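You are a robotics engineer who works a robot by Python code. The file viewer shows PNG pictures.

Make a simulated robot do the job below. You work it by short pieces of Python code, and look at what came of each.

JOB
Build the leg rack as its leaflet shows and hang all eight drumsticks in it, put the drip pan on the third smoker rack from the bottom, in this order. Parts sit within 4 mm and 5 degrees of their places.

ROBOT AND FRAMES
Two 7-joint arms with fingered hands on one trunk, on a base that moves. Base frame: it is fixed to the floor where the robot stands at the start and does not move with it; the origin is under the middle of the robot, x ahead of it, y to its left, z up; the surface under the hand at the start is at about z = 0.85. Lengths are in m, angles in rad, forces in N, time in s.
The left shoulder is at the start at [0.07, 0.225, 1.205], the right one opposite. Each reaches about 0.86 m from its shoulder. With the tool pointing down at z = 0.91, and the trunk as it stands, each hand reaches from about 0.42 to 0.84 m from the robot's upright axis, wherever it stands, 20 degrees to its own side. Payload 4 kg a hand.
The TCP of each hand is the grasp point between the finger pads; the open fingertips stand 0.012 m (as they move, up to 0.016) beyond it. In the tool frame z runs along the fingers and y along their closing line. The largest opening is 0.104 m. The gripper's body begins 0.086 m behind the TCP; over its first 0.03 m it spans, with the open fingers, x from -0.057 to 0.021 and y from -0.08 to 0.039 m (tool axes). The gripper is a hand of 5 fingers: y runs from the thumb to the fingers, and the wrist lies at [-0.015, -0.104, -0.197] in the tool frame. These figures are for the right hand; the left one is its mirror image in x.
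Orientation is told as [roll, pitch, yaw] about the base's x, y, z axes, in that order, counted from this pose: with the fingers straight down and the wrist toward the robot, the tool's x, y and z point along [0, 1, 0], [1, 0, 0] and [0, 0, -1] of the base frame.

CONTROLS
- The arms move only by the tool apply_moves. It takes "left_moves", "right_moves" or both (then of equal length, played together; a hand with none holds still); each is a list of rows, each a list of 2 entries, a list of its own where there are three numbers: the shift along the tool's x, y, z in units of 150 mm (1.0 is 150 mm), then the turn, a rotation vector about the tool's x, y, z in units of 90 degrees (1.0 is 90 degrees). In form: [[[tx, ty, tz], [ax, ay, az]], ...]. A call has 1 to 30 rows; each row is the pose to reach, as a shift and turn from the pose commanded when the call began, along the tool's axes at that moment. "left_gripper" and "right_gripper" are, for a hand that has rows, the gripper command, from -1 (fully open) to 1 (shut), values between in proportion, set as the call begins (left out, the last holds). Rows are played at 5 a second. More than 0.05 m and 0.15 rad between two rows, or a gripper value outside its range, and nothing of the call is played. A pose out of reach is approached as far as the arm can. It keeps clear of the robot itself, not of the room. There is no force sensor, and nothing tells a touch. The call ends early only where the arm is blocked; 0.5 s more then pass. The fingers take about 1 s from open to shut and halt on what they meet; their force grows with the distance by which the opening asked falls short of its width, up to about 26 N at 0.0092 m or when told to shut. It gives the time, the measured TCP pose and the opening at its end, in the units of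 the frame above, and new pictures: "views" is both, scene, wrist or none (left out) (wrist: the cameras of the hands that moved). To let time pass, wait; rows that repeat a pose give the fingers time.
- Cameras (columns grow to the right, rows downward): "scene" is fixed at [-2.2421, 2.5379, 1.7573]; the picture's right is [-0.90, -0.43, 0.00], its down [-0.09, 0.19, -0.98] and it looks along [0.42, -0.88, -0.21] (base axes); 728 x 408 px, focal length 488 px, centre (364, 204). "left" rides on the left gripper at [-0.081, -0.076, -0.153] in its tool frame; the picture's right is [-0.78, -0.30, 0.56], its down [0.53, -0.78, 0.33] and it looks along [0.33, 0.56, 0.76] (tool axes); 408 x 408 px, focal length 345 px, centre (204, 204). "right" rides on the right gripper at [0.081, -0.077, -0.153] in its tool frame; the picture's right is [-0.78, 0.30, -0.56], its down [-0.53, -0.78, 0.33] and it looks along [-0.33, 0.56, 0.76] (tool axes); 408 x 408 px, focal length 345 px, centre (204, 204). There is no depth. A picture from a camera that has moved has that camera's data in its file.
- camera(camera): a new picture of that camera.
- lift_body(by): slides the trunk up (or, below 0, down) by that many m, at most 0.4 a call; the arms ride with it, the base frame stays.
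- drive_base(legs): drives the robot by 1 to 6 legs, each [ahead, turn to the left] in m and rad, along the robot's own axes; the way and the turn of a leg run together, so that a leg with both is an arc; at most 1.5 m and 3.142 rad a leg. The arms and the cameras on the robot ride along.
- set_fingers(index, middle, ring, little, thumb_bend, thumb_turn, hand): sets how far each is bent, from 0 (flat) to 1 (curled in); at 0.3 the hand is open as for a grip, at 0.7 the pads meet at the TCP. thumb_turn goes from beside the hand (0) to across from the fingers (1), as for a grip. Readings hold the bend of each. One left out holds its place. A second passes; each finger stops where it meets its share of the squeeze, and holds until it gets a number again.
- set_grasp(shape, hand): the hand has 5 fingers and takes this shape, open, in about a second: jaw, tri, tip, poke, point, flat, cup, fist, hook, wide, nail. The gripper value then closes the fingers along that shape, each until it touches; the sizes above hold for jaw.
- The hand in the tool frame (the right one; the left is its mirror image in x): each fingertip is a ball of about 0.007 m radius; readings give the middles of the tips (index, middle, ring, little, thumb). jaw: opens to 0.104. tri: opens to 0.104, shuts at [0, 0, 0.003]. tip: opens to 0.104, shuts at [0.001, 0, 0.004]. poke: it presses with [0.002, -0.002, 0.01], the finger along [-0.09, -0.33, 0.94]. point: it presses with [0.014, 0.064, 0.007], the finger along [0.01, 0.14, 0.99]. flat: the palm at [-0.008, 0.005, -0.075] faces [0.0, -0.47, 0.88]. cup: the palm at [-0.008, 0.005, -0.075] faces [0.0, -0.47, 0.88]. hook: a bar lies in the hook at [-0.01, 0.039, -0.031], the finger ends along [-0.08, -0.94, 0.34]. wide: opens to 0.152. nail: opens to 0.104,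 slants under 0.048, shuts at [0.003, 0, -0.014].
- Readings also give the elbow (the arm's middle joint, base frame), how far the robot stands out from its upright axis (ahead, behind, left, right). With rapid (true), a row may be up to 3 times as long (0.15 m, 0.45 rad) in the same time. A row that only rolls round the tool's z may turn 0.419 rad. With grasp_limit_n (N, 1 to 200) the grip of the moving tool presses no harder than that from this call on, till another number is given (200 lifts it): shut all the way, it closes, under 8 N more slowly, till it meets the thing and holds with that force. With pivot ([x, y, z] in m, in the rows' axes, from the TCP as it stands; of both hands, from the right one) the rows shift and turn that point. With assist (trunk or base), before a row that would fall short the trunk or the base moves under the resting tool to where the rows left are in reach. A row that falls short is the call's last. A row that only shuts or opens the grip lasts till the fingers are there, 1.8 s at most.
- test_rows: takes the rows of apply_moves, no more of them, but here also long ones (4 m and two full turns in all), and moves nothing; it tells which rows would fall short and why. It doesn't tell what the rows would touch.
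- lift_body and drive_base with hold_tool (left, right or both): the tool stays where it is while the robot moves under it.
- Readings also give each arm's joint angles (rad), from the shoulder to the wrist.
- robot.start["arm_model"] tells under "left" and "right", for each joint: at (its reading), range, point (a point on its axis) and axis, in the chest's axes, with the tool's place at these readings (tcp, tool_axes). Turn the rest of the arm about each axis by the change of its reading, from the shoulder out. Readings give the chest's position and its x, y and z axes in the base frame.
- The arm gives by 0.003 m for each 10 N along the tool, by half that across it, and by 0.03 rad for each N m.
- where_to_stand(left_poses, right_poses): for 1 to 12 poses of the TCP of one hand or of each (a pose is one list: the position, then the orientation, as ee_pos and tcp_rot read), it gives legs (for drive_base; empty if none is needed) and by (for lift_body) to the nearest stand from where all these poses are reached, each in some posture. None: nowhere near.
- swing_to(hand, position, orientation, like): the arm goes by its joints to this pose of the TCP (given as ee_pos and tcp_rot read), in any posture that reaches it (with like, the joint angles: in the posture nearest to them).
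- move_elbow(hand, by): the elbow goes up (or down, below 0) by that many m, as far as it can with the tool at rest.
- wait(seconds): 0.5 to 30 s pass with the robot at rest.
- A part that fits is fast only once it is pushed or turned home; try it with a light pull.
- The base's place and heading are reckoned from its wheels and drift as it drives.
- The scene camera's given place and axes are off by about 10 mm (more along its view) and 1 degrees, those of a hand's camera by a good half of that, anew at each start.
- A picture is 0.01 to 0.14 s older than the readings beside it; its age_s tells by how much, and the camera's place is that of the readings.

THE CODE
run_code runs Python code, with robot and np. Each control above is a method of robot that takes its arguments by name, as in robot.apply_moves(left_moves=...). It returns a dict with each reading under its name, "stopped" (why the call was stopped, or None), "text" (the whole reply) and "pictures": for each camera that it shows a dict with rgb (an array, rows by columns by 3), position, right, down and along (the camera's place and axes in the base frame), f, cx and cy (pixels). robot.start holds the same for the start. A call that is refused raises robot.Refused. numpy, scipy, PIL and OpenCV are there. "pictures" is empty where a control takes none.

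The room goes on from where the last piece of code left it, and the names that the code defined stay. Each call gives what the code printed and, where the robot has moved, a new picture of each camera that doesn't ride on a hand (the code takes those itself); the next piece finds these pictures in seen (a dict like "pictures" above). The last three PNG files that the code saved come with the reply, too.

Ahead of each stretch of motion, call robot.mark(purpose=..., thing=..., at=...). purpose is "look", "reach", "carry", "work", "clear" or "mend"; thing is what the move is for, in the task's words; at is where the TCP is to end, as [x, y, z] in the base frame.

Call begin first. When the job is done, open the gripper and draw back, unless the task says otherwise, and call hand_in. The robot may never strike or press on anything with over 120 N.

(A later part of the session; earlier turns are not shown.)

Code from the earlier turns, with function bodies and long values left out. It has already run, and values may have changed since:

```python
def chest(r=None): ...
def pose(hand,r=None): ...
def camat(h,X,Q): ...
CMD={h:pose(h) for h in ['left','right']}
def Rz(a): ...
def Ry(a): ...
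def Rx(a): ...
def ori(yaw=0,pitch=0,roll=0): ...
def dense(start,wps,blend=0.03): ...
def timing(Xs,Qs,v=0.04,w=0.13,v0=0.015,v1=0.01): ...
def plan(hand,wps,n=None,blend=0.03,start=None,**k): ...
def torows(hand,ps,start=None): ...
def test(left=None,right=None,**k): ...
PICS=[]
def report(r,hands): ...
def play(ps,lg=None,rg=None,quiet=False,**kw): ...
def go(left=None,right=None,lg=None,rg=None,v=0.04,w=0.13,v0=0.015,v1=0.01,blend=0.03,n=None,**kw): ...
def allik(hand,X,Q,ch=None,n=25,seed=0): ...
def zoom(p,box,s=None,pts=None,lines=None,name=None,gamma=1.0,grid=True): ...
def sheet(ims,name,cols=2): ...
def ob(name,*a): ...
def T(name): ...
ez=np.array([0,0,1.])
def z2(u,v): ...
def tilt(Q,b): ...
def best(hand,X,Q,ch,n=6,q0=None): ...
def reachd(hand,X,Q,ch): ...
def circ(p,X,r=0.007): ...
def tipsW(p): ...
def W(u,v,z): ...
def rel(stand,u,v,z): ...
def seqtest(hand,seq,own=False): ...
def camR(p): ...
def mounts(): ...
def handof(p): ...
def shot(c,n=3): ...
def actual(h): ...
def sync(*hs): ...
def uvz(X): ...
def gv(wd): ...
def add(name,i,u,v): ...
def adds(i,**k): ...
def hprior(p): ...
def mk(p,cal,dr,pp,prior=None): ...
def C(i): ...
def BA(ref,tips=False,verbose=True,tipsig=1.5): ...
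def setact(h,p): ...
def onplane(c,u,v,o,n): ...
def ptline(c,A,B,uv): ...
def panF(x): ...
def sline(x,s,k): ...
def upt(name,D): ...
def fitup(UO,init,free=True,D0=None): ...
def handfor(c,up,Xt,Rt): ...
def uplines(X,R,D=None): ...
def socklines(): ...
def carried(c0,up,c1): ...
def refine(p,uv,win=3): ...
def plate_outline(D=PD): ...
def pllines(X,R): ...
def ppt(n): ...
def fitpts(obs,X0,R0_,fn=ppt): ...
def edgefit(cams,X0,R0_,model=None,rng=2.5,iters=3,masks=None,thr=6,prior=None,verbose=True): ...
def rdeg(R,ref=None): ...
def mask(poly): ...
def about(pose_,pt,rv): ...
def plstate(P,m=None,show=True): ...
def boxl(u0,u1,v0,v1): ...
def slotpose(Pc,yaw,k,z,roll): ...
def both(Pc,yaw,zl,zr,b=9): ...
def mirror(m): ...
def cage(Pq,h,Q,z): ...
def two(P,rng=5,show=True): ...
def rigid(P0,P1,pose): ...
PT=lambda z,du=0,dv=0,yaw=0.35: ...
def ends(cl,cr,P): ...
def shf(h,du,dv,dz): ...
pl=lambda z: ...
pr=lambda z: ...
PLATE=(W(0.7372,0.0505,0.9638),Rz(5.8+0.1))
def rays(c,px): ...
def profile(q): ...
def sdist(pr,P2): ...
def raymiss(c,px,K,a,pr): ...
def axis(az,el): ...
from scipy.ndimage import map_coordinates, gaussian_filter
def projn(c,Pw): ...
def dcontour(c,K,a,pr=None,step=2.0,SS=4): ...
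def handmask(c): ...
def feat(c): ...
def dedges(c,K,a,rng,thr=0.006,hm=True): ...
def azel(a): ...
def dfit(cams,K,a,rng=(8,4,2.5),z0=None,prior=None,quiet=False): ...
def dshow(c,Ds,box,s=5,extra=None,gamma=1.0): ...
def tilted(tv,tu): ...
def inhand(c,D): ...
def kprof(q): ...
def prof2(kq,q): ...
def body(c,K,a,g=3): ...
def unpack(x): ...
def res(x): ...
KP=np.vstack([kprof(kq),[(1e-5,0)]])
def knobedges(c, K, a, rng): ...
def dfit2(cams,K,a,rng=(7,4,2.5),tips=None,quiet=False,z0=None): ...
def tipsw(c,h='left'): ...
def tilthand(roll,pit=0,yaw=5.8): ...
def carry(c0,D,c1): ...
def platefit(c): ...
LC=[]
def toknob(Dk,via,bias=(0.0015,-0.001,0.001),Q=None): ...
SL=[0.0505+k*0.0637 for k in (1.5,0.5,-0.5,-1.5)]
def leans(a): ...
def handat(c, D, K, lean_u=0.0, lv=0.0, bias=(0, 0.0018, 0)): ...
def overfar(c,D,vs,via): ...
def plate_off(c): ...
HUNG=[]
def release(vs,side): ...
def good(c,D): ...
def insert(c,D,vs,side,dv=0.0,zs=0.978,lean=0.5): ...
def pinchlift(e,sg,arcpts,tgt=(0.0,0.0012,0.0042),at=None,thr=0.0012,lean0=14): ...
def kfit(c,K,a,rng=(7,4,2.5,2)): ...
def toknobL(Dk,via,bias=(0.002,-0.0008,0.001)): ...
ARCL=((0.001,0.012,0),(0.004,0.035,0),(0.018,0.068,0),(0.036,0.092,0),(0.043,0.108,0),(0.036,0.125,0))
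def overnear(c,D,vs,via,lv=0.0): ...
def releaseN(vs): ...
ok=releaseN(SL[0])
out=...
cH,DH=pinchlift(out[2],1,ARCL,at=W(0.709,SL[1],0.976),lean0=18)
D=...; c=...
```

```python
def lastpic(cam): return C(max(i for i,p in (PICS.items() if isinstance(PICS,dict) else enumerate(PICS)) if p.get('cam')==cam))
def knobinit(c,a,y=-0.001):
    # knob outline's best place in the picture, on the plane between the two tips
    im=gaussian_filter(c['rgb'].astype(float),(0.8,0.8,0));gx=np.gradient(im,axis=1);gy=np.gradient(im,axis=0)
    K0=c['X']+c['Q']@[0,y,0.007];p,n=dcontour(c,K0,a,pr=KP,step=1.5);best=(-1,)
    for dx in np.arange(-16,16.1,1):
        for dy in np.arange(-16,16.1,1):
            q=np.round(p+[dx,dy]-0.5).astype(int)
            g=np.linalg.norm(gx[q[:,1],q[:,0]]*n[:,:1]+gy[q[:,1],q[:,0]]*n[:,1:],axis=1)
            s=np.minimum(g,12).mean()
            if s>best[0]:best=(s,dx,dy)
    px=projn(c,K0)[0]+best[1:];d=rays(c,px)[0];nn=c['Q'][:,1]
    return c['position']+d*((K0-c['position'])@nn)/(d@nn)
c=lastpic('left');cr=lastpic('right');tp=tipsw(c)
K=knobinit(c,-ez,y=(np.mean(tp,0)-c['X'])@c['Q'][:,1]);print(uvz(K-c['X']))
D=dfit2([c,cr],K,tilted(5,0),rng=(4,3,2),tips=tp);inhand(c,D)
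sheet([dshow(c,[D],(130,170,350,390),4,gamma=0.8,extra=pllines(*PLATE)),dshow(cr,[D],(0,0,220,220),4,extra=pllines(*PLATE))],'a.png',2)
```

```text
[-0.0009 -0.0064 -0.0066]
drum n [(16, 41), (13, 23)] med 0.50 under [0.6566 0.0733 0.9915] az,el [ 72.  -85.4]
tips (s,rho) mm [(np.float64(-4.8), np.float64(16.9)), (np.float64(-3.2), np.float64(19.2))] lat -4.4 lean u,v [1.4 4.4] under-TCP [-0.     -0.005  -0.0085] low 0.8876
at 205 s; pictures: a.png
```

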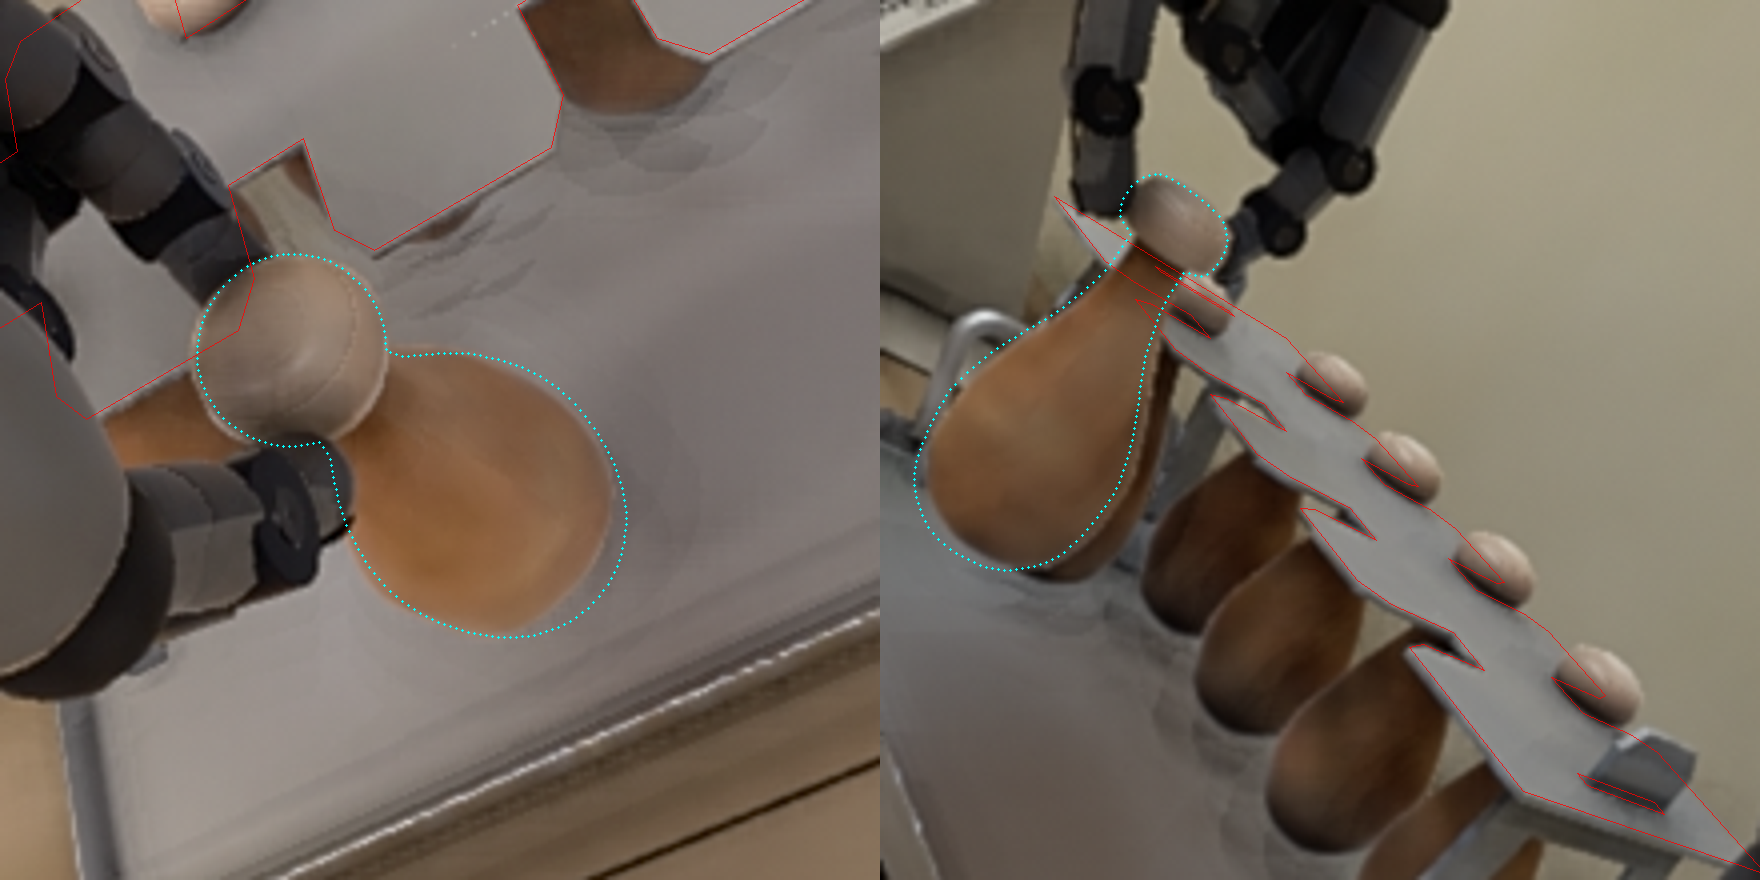

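```python
c,D=insert(c,D,SL[1],-1,dv=-0.0007,zs=0.9785,lean=-1.0)
```

```text
left t=206.9 [0.6958 0.1605 0.9763] err mm [-2.3  2.7 -0.7] deg [ 0.  -0.   0.3] w 0.0214 q [ 1.28  0.6  -1.4   1.79  0.69 -1.23  1.31] elb [0.4  0.45 1.14]
knob rel. plate [-0.0277  0.0319  0.0048] slot 0.0319 [array([0.7258, 0.0864, 0.9737]), array([0.6919, 0.0867, 0.9731])]
at 207 s; pictures: scene, a.png
```

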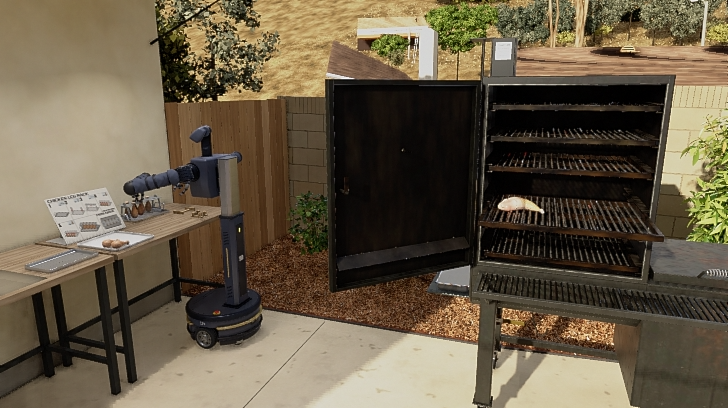

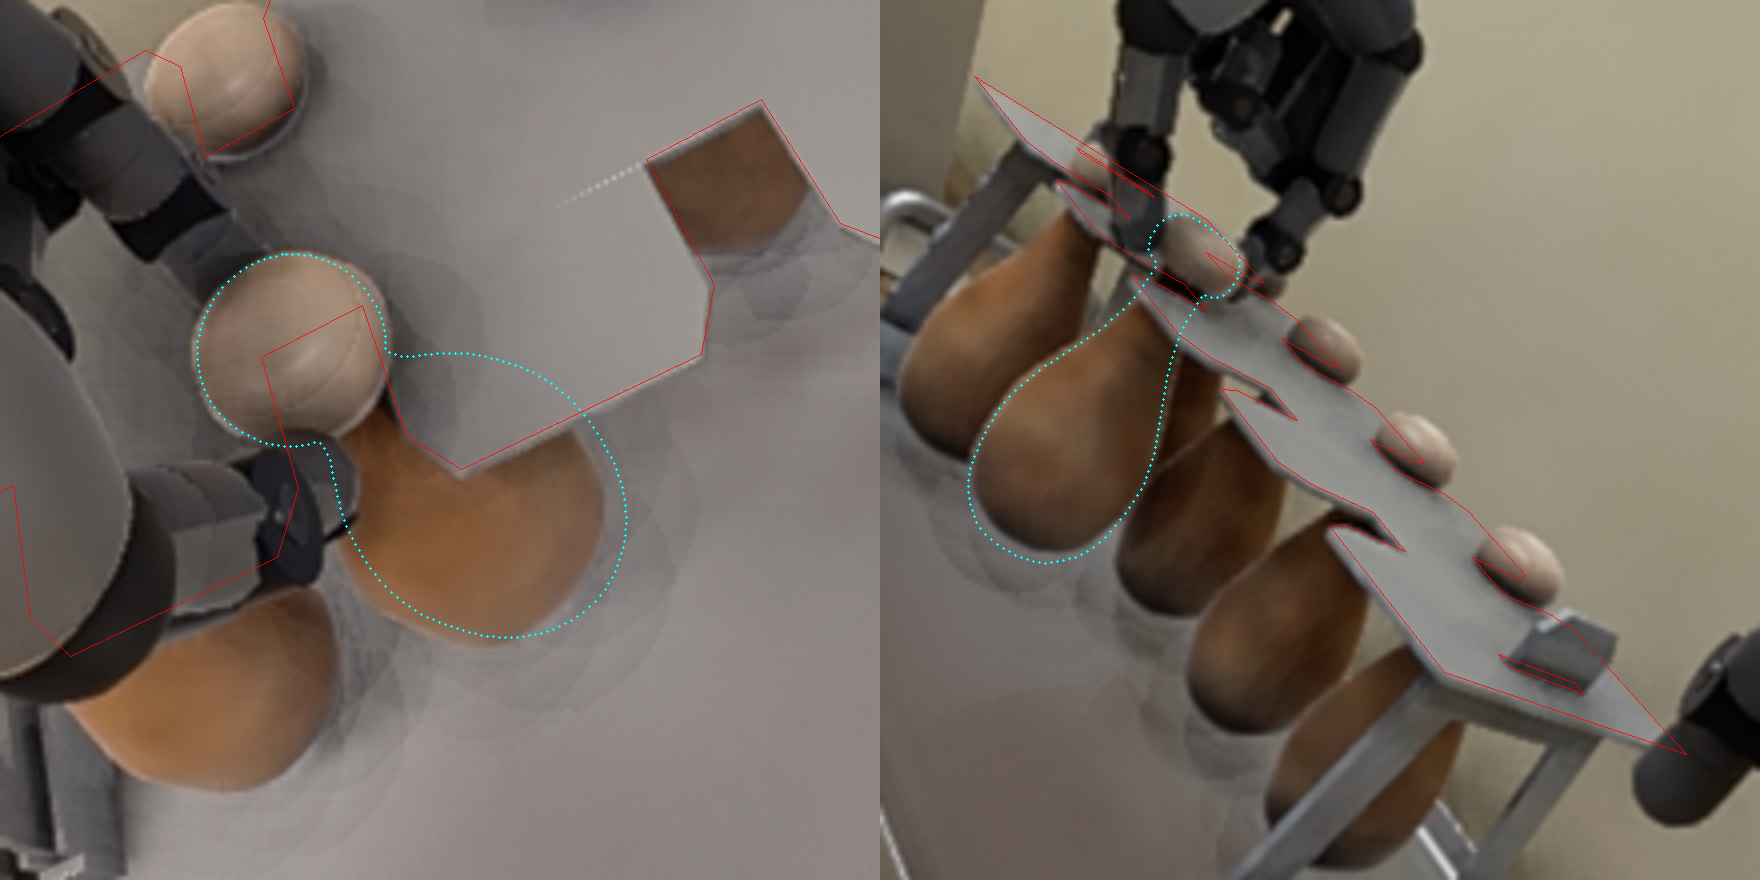

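```python
ok=releaseN(SL[1])
if ok: out=toknobL((LC[2][0]+W(0,0.0005,0),LC[2][1]),[(W(0.56,0.22,1.02),tilthand(-4)),(W(0.44,0.45,0.99),tilthand(4))],bias=(0.0025,-0.0005,0.0005))
```

```text
left t=208.3 [0.69  0.159 1.012] err mm [-0.2  2.  -1. ] deg [ 0.2 -0.4  0.4] w 0.0364 q [ 1.35  0.61 -1.38  1.83  0.76 -1.29  1.3 ] elb [0.4  0.45 1.16]
knob n 77 med 0.53 [0.7089 0.081  0.9638]
hung at (rel. plate) [-0.0283  0.0305  0.    ]
left t=213.0 [0.3005 0.663  0.8708] err mm [-4.3  0.4  0.3] deg [ 0.1 -0.1  0.3] w 0.0425 q [ 1.24  2.07 -1.93  1.83  1.84 -0.26 -0.56] elb [-0.02  0.53  1.26]
knob n 81 med 0.13 [0.3677 0.6348 0.8671]
pinch in tool [0.002  0.0007 0.0042]
at 213 s; pictures: scene, b.png, a.png
```

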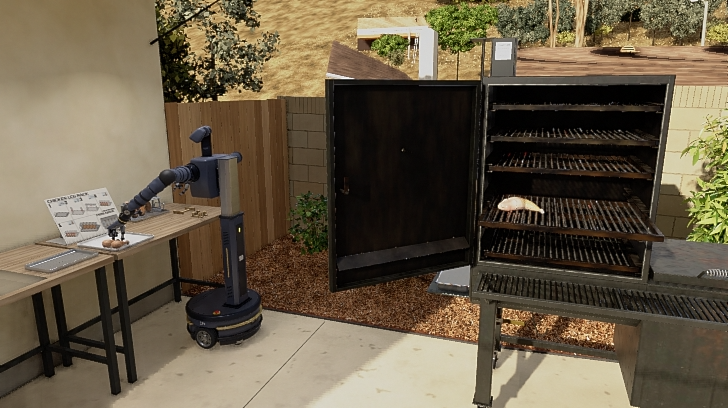

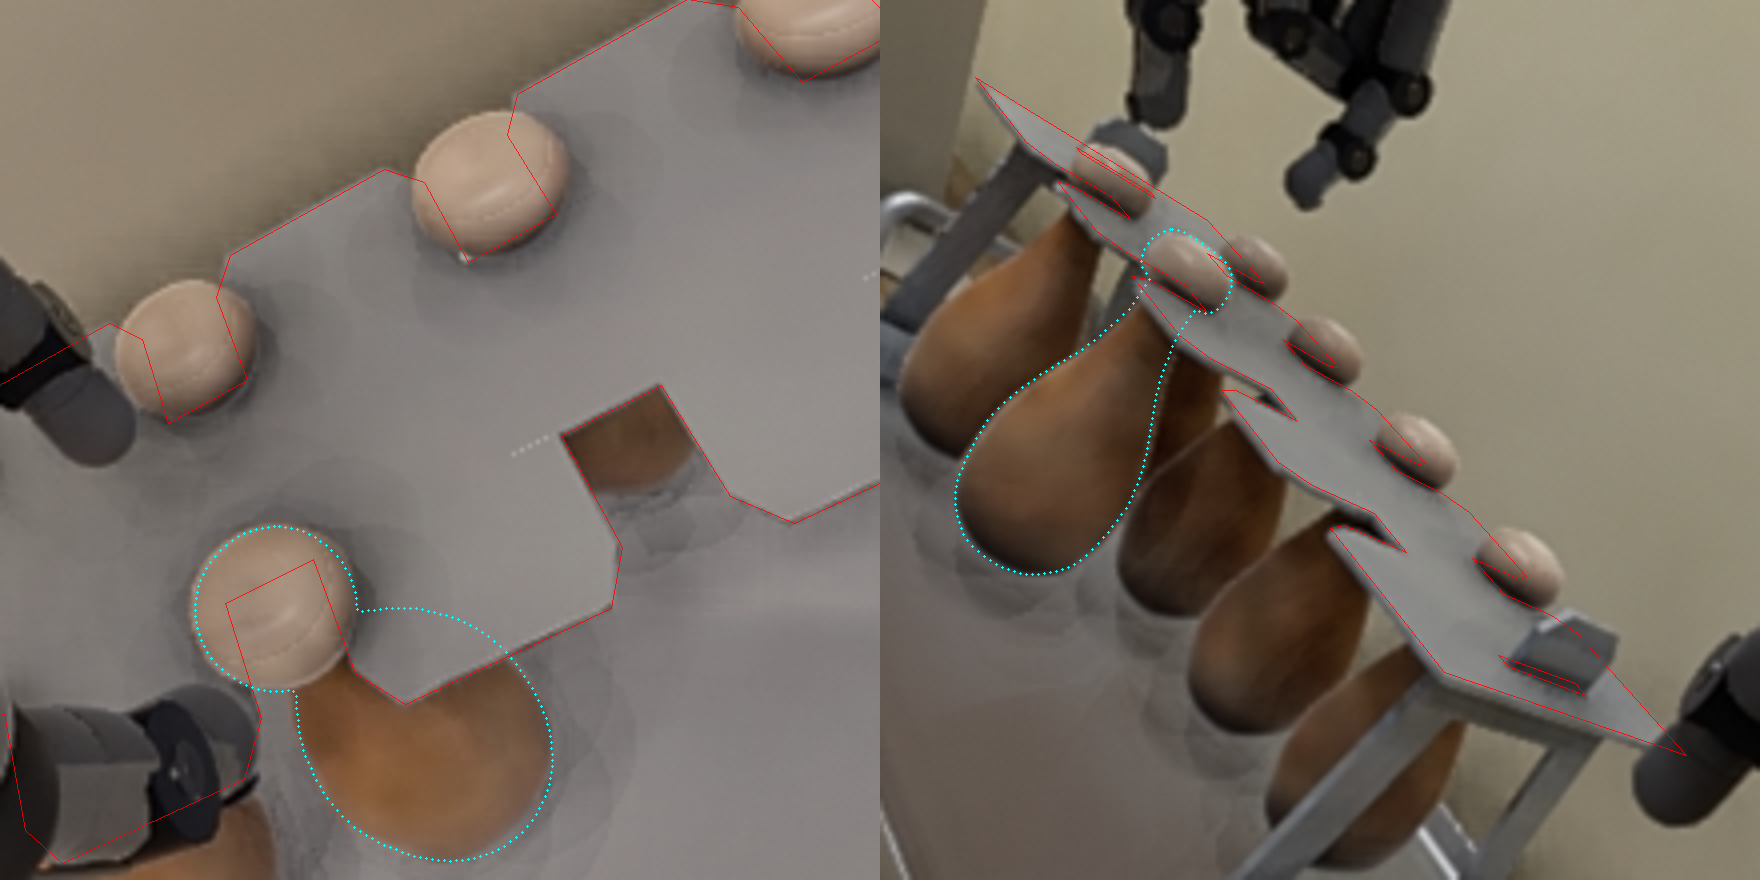

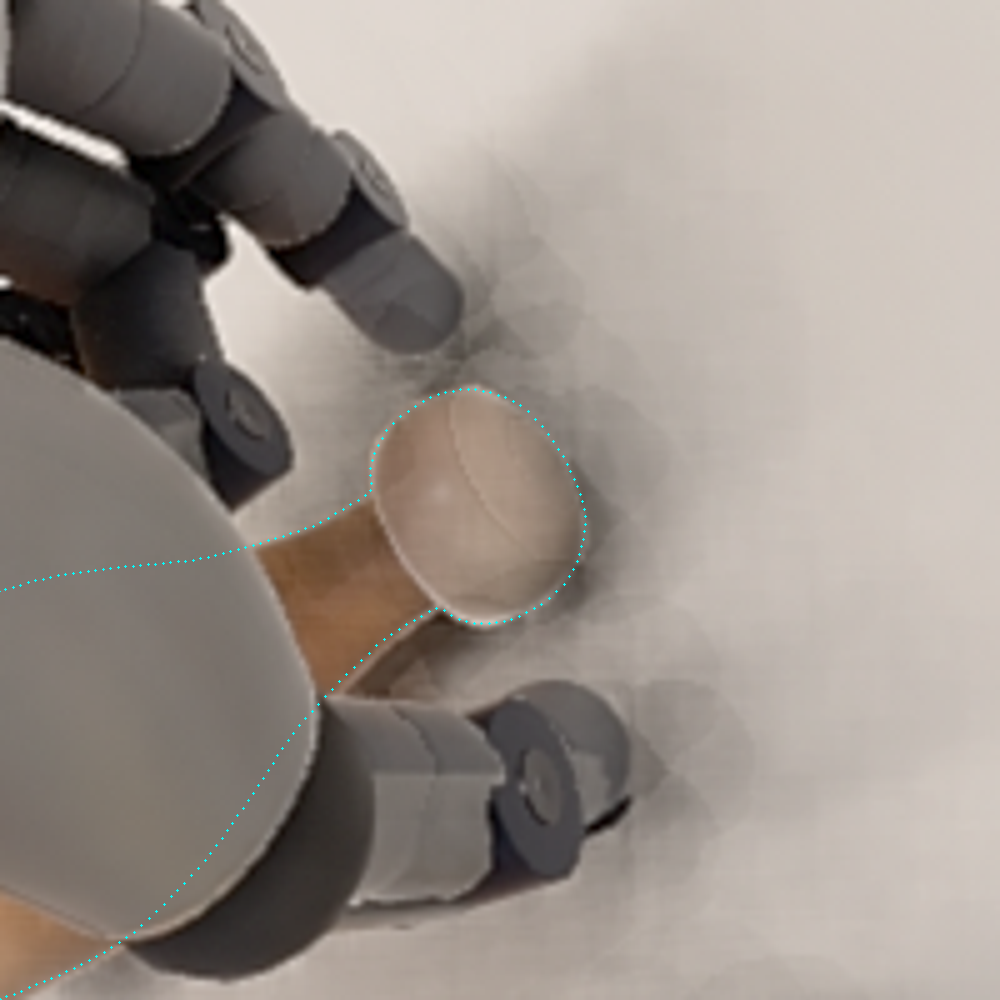

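```python
def pinchlift(e,sg,arcpts,tgt=(0.0,0.0012,0.0042),at=None,thr=0.0012,lean0=14):
    X0,Q=CMD['left'];X0=X0.copy();d=e-np.array(tgt)
    if abs(d[0])>thr or abs(d[2])>0.002 or abs(d[1])>0.003:
        X0=X0+Q@d;r=play({'left':[(X0,Q)]*5},lg=1,grasp_limit_n=8)
    else: r=play({'left':[(X0,Q)]},lg=1,grasp_limit_n=8)
    if not 0.018<r['left_gripper_width']<0.028: print('width off');return None,None
    robot.mark(purpose='carry',thing='drumstick',at=[float(x) for x in at])
    r=go(left=[(X0+W(u,sg*a,b),Q) for a,b,u in arcpts],v=0.019,v0=0.005,v1=0.01,blend=0.01)
    c=C(shot('left'));tp=tipsw(c);a=tilted(sg*lean0,-2)
    K=knobinit(c,a,y=(np.mean(tp,0)-c['X'])@c['Q'][:,1])
    D=dfit2([c],K,a,rng=(10,5,3,2),tips=tp);inhand(c,D)
    sheet([dshow(c,[D],(130,170,350,390),4,gamma=0.8)],'b.png',1)
    return c,D
cH,DH=pinchlift(out[2],1,ARCL,at=W(0.709,SL[2],0.976),lean0=17)
if cH is not None and good(cH,DH):
    c,D=overnear(cH,DH,SL[2],[W(0.47,0.47,1.005),W(0.545,0.24,1.01)],lv=-2)
```

```text
left t=214.4 [0.2993 0.6652 0.8705] err mm [-4.8  0.7 -0.2] deg [ 0.2 -0.1  0.3] w 0.0253 q [ 1.26  2.07 -1.94  1.82  1.85 -0.26 -0.57] elb [-0.02  0.53  1.26]
left t=216.5 [0.2959 0.7013 0.9936] err mm [-4.6  1.  -2.1] deg [ 0.2 -0.2  0.3] w 0.0254 q [ 1.27  2.2  -1.57  1.79  1.97 -0.67 -0.64] elb [-0.05  0.51  1.27]
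drum n [(19, 43)] med 0.38 under [0.3667 0.6696 0.9923] az,el [105.8 -75. ]
tips (s,rho) mm [(np.float64(-1.4), np.float64(18.4)), (np.float64(0.2), np.float64(18.8))] lat 3.9 lean u,v [-4.1 14.4] under-TCP [ 0.0008  0.0036 -0.0019] low 0.891
at 217 s; pictures: scene, b.png
```

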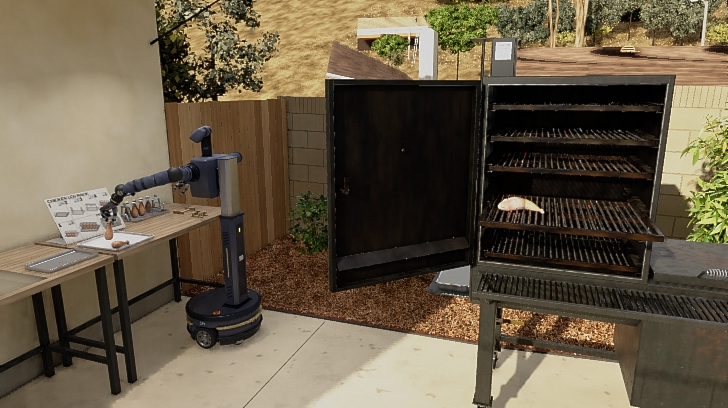

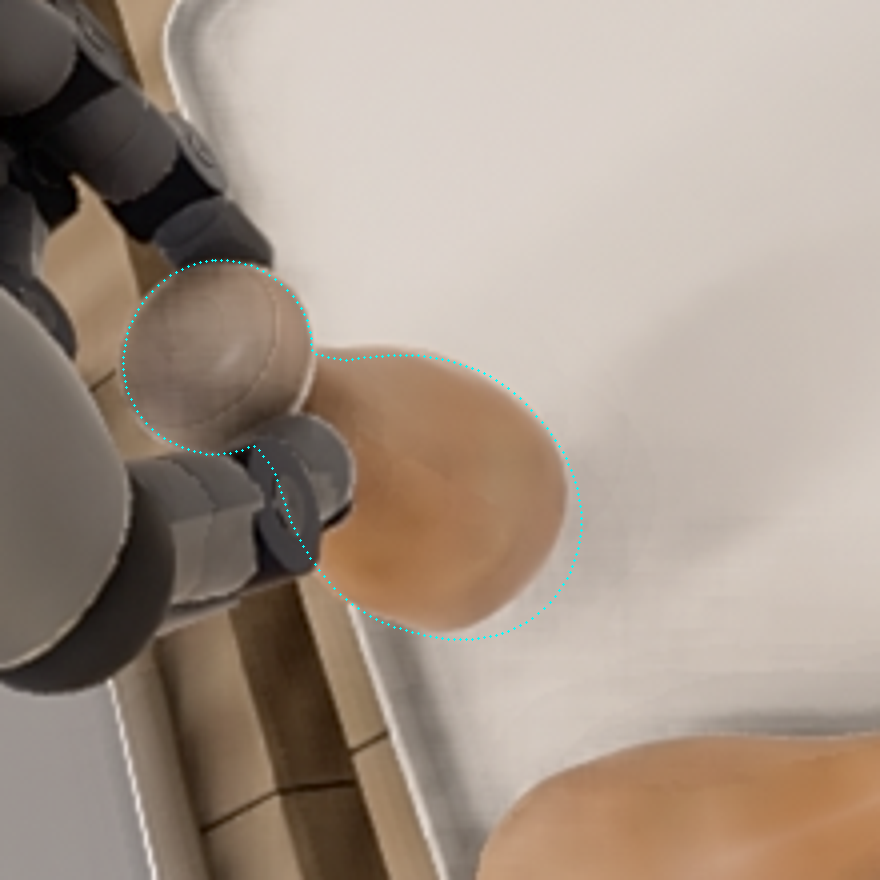

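```python
c,D=overnear(cH,DH,SL[2],[W(0.47,0.47,1.005),W(0.545,0.24,1.01)],lv=-2)
```

```text
left t=221.8 [0.6537 0.0813 0.9915] err mm [-0.6  0.8 -1.2] deg [0.2 0.1 0.3] w 0.0254 q [ 1.23  0.43 -1.32  1.88  0.62 -1.47  1.4 ] elb [0.42 0.4  1.12]
drum n [(14, 43), (19, 21)] med 0.44 under [0.6594 0.0178 0.9892] az,el [ 23.9 -89.1]
tips (s,rho) mm [(np.float64(-1.1), np.float64(18.5)), (np.float64(-0.1), np.float64(18.7))] lat 4.0 lean u,v [0.9 0.4] under-TCP [ 0.0009  0.0031 -0.0026] low 0.8849
at 222 s; pictures: scene, a.png
```

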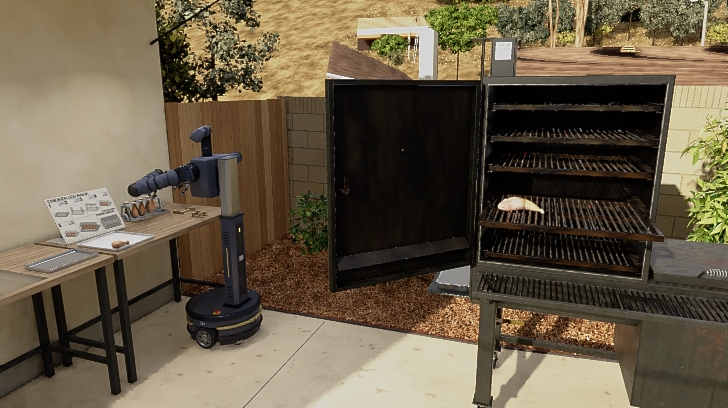

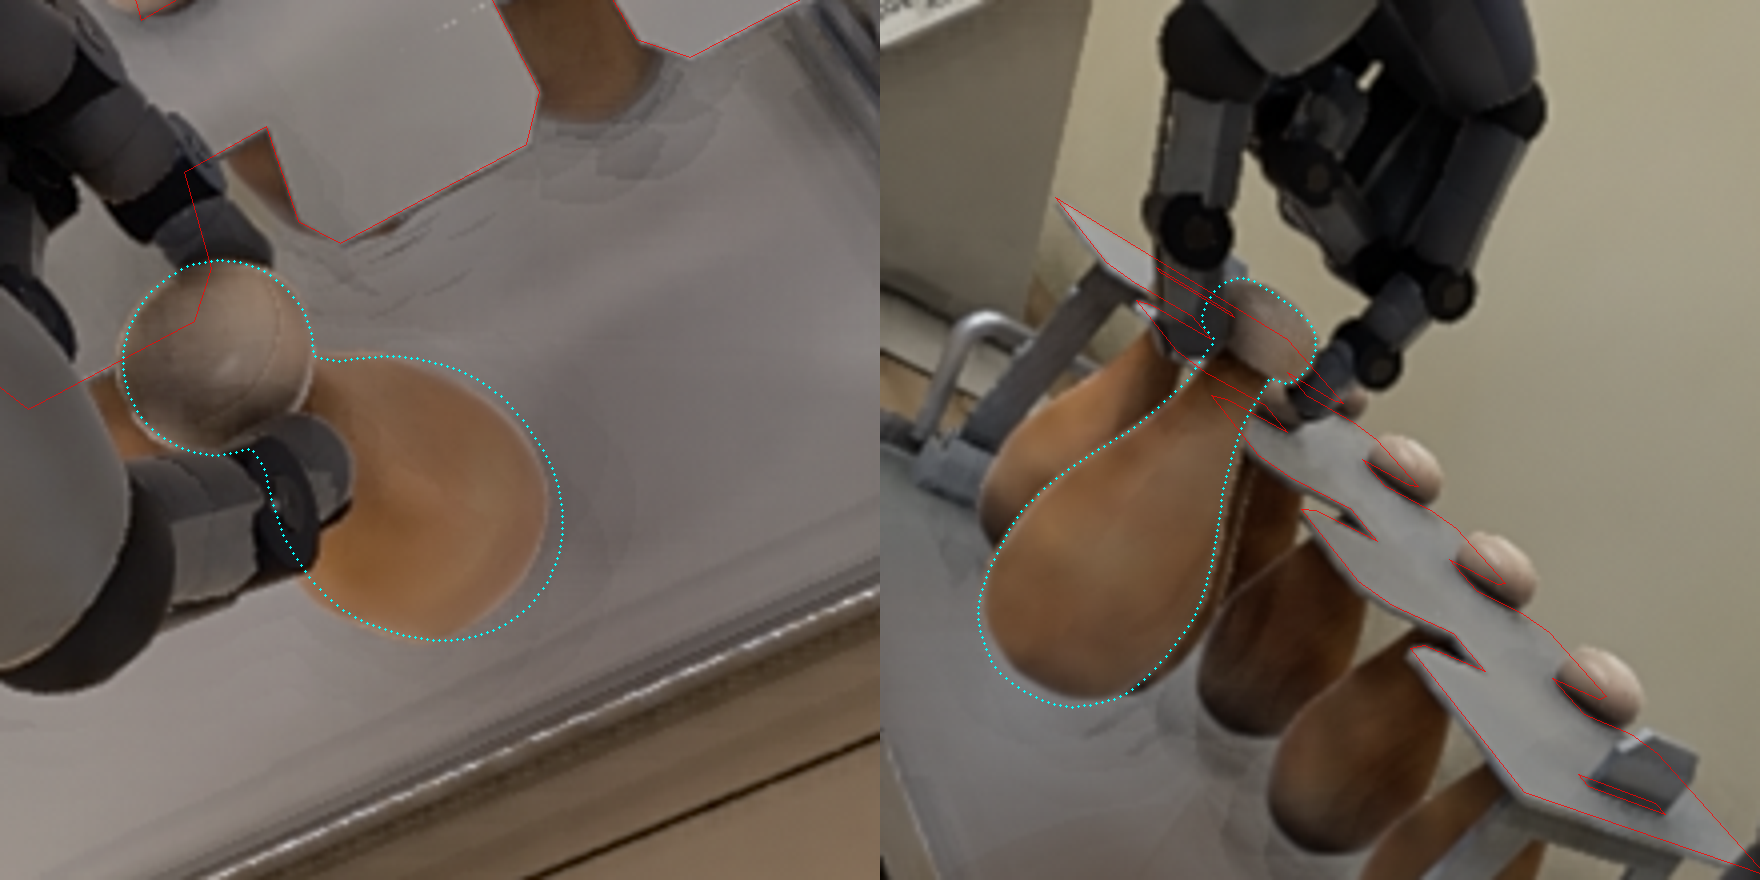

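```python
c,D=insert(c,D,SL[2],-1,dv=-0.001,zs=0.978,lean=-1.0)
```

```text
left t=223.3 [0.7021 0.0869 0.976 ] err mm [-2.2  1.5 -0.5] deg [0.1 0.2 0.3] w 0.0258 q [ 1.22  0.39 -1.31  1.68  0.63 -1.34  1.3 ] elb [0.43 0.39 1.12]
knob rel. plate [-0.0281 -0.0329  0.0101] slot -0.0319 [array([0.7248, 0.0128, 0.9747]), array([0.6908, 0.0136, 0.9737])]
at 223 s; pictures: scene, a.png
```

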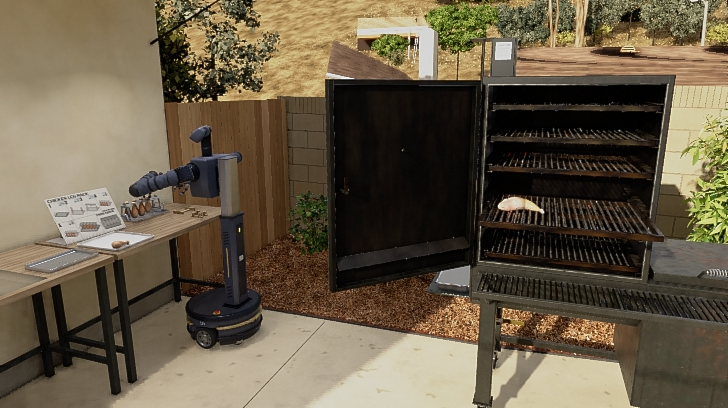

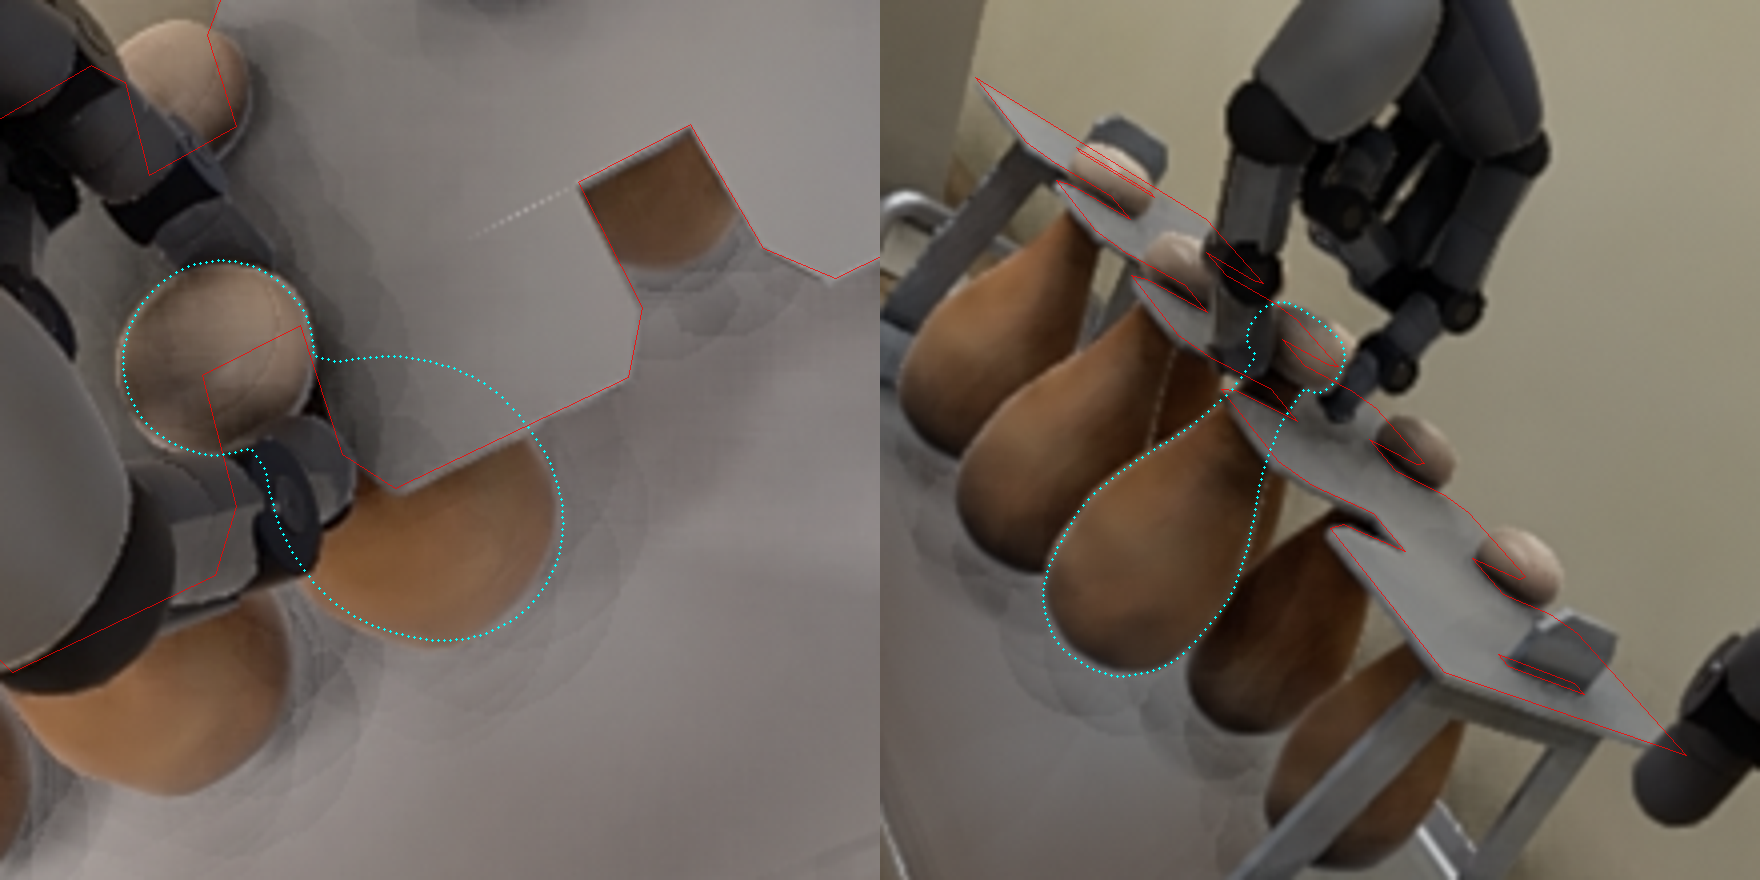

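```python
ok=releaseN(SL[2])
if ok: out=toknobL((W(0.2957,0.6335,0.8671),axis(90,8)),[(W(0.56,0.20,1.02),tilthand(-4)),(W(0.43,0.45,0.99),tilthand(4))],bias=(0.003,0.0,0.0005))
```

```text
left t=224.8 [0.694  0.0866 1.0115] err mm [-2.3  2.  -1. ] deg [0.1 0.1 0.3] w 0.0381 q [ 1.27  0.4  -1.28  1.73  0.68 -1.4   1.3 ] elb [0.43 0.4  1.14]
knob n 68 med 0.65 [0.7077 0.0197 0.9638]
hung at (rel. plate) [-0.0295 -0.0308  0.    ]
left t=229.9 [0.2299 0.6557 0.8686] err mm [-3.7  0.1 -1.8] deg [ 0.  -0.1  0.4] w 0.0446 q [ 1.4   2.28 -2.05  1.86  1.98 -0.35 -0.87] elb [-0.08  0.49  1.25]
knob n 82 med 0.12 [0.2951 0.6326 0.8671]
pinch in tool [-0.0004 -0.0006  0.0021]
at 230 s; pictures: scene, b.png, a.png
```

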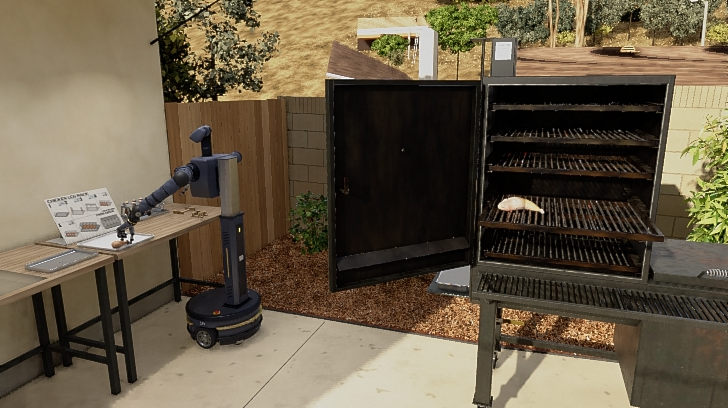

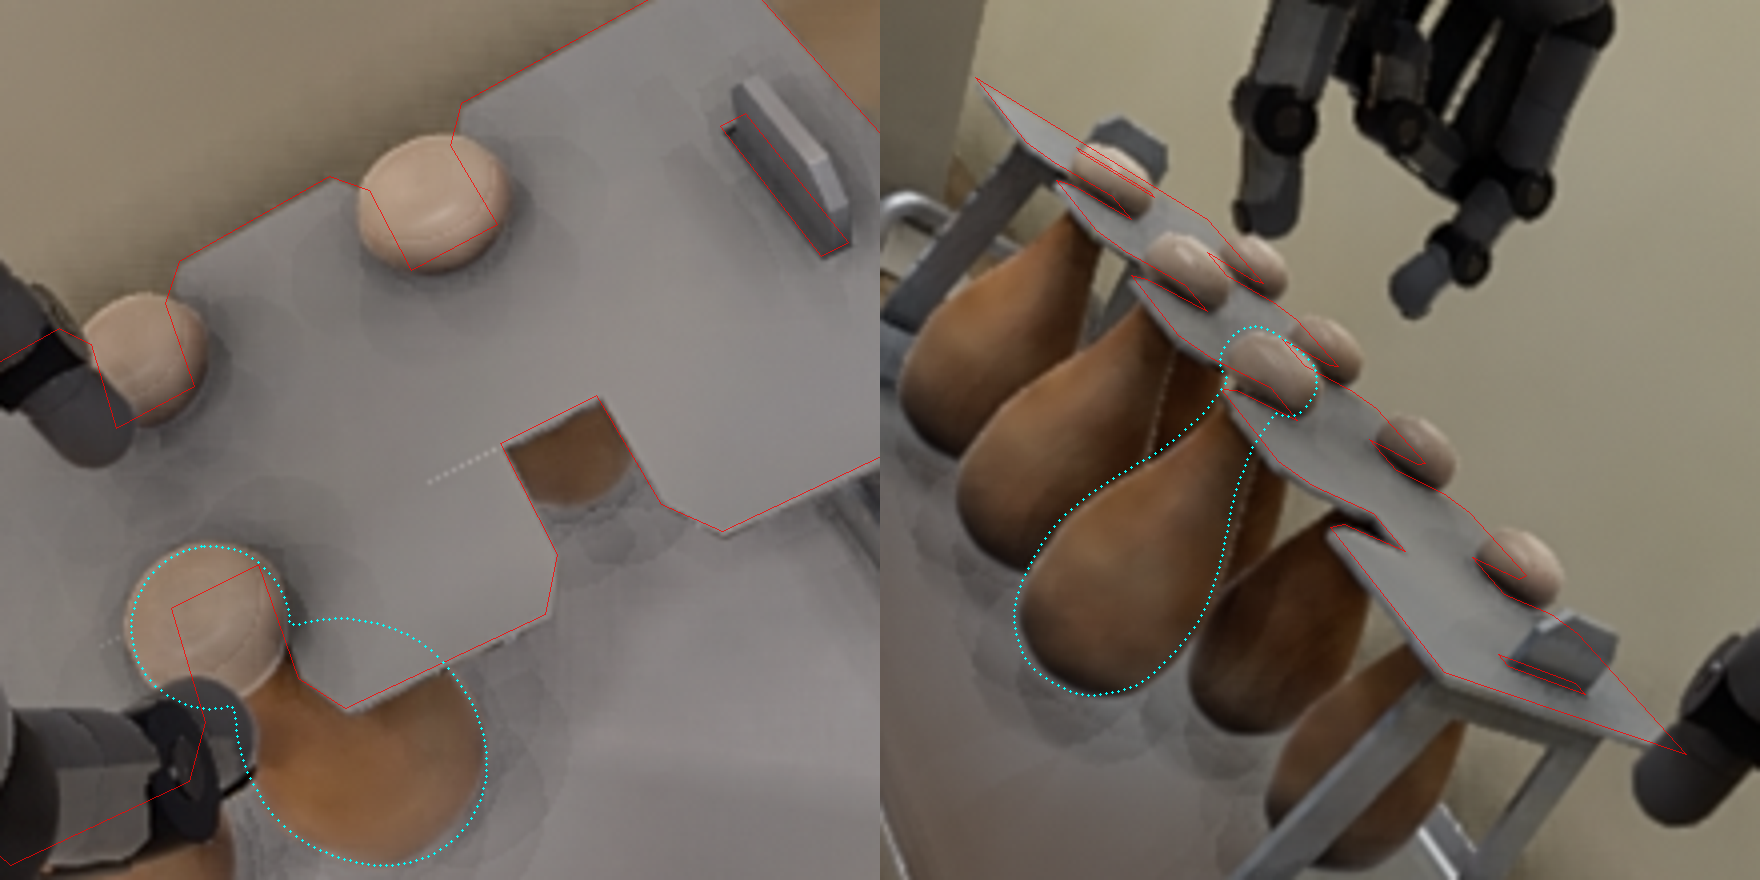

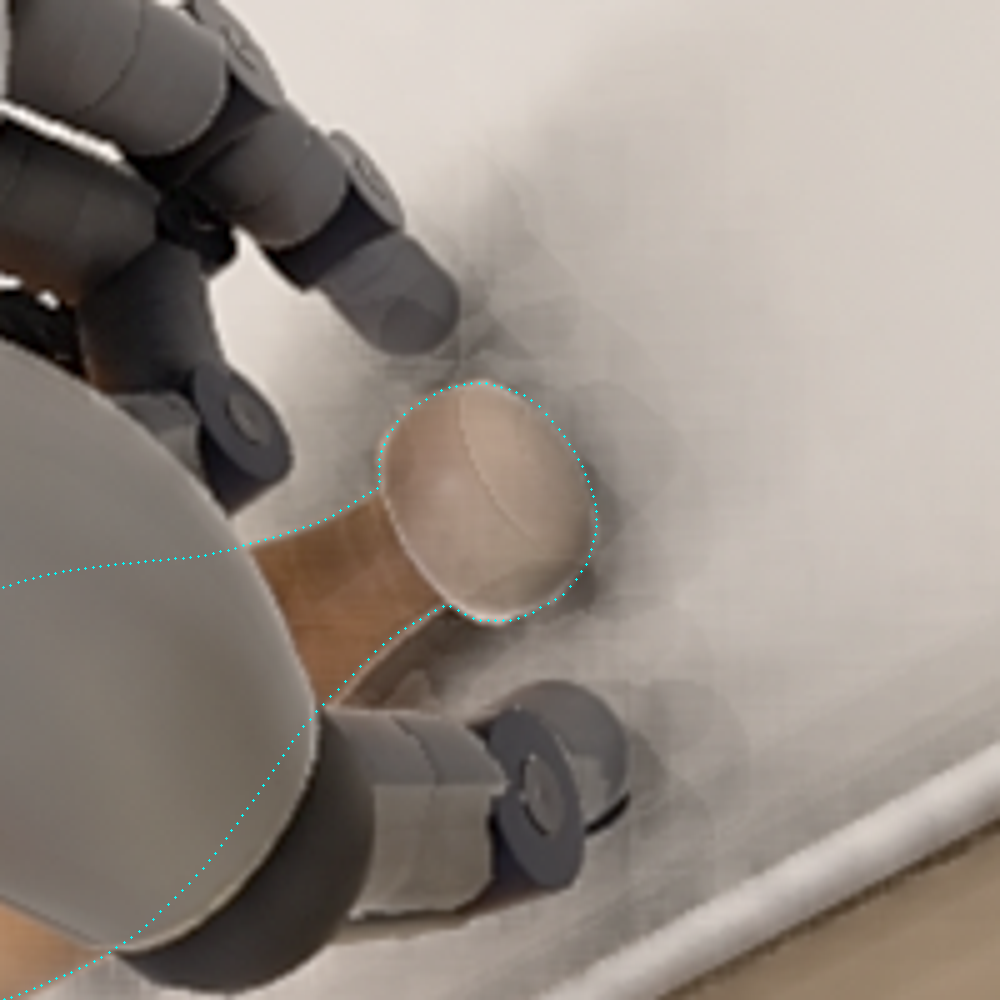

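```python
ARCL4=((0.001,0.012,0),(0.004,0.035,0),(0.018,0.068,0),(0.036,0.092,0.003),(0.042,0.108,0.012),(0.034,0.125,0.028))
cH,DH=pinchlift(out[2],1,ARCL4,tgt=(0,0.0012,0.0035),at=W(0.709,SL[3],0.976),lean0=17)
def good(c,D):
    o=uvz(D[0]-c['X']);l=leans(D[1]);return -0.0095<o[2]<-0.001 and abs(o[1])<0.0085 and abs(l[1])<26 and abs(l[0])<8
if cH is not None and good(cH,DH):
    c,D=overnear(cH,DH,SL[3],[W(0.46,0.47,1.005),W(0.55,0.21,1.01)],lv=-2)
```

```text
left t=231.4 [0.2308 0.6568 0.8708] err mm [-2.8  1.2  0.4] deg [ 0.  -0.1  0.4] w 0.0257 q [ 1.4   2.28 -2.05  1.86  1.98 -0.35 -0.87] elb [-0.08  0.49  1.25]
left t=233.7 [0.2547 0.6933 0.995 ] err mm [-3.4  1.1 -0.4] deg [-0.  -0.   0.4] w 0.0216 q [ 1.27  2.31 -1.61  1.83  2.05 -0.67 -0.75] elb [-0.08  0.48  1.28]
drum n [(14, 45)] med 0.48 under [0.3221 0.6628 0.9907] az,el [104.7 -71.9]
tips (s,rho) mm [(np.float64(-0.7), np.float64(18.7)), (np.float64(0.4), np.float64(17.4))] lat 0.3 lean u,v [-4.7 17.6] under-TCP [-0.0018  0.     -0.0038] low 0.8903
left t=239.2 [0.6631 0.0236 0.994 ] err mm [0.3 2.1 0.3] deg [ 0.2 -0.3  0.5] w 0.0215 q [ 1.13  0.26 -1.22  1.78  0.51 -1.51  1.37] elb [0.43 0.35 1.09]
drum n [(15, 43), (22, 21)] med 0.56 under [ 0.6623 -0.0464  0.9886] az,el [-60.5 -89.8]
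tips (s,rho) mm [(np.float64(-2.7), np.float64(17.5)), (np.float64(-1.4), np.float64(18.6))] lat -0.0 lean u,v [ 0.1 -0.2] under-TCP [-0.0003 -0.0015 -0.0056] low 0.8843
at 239 s; pictures: scene, b.png, a.png
```

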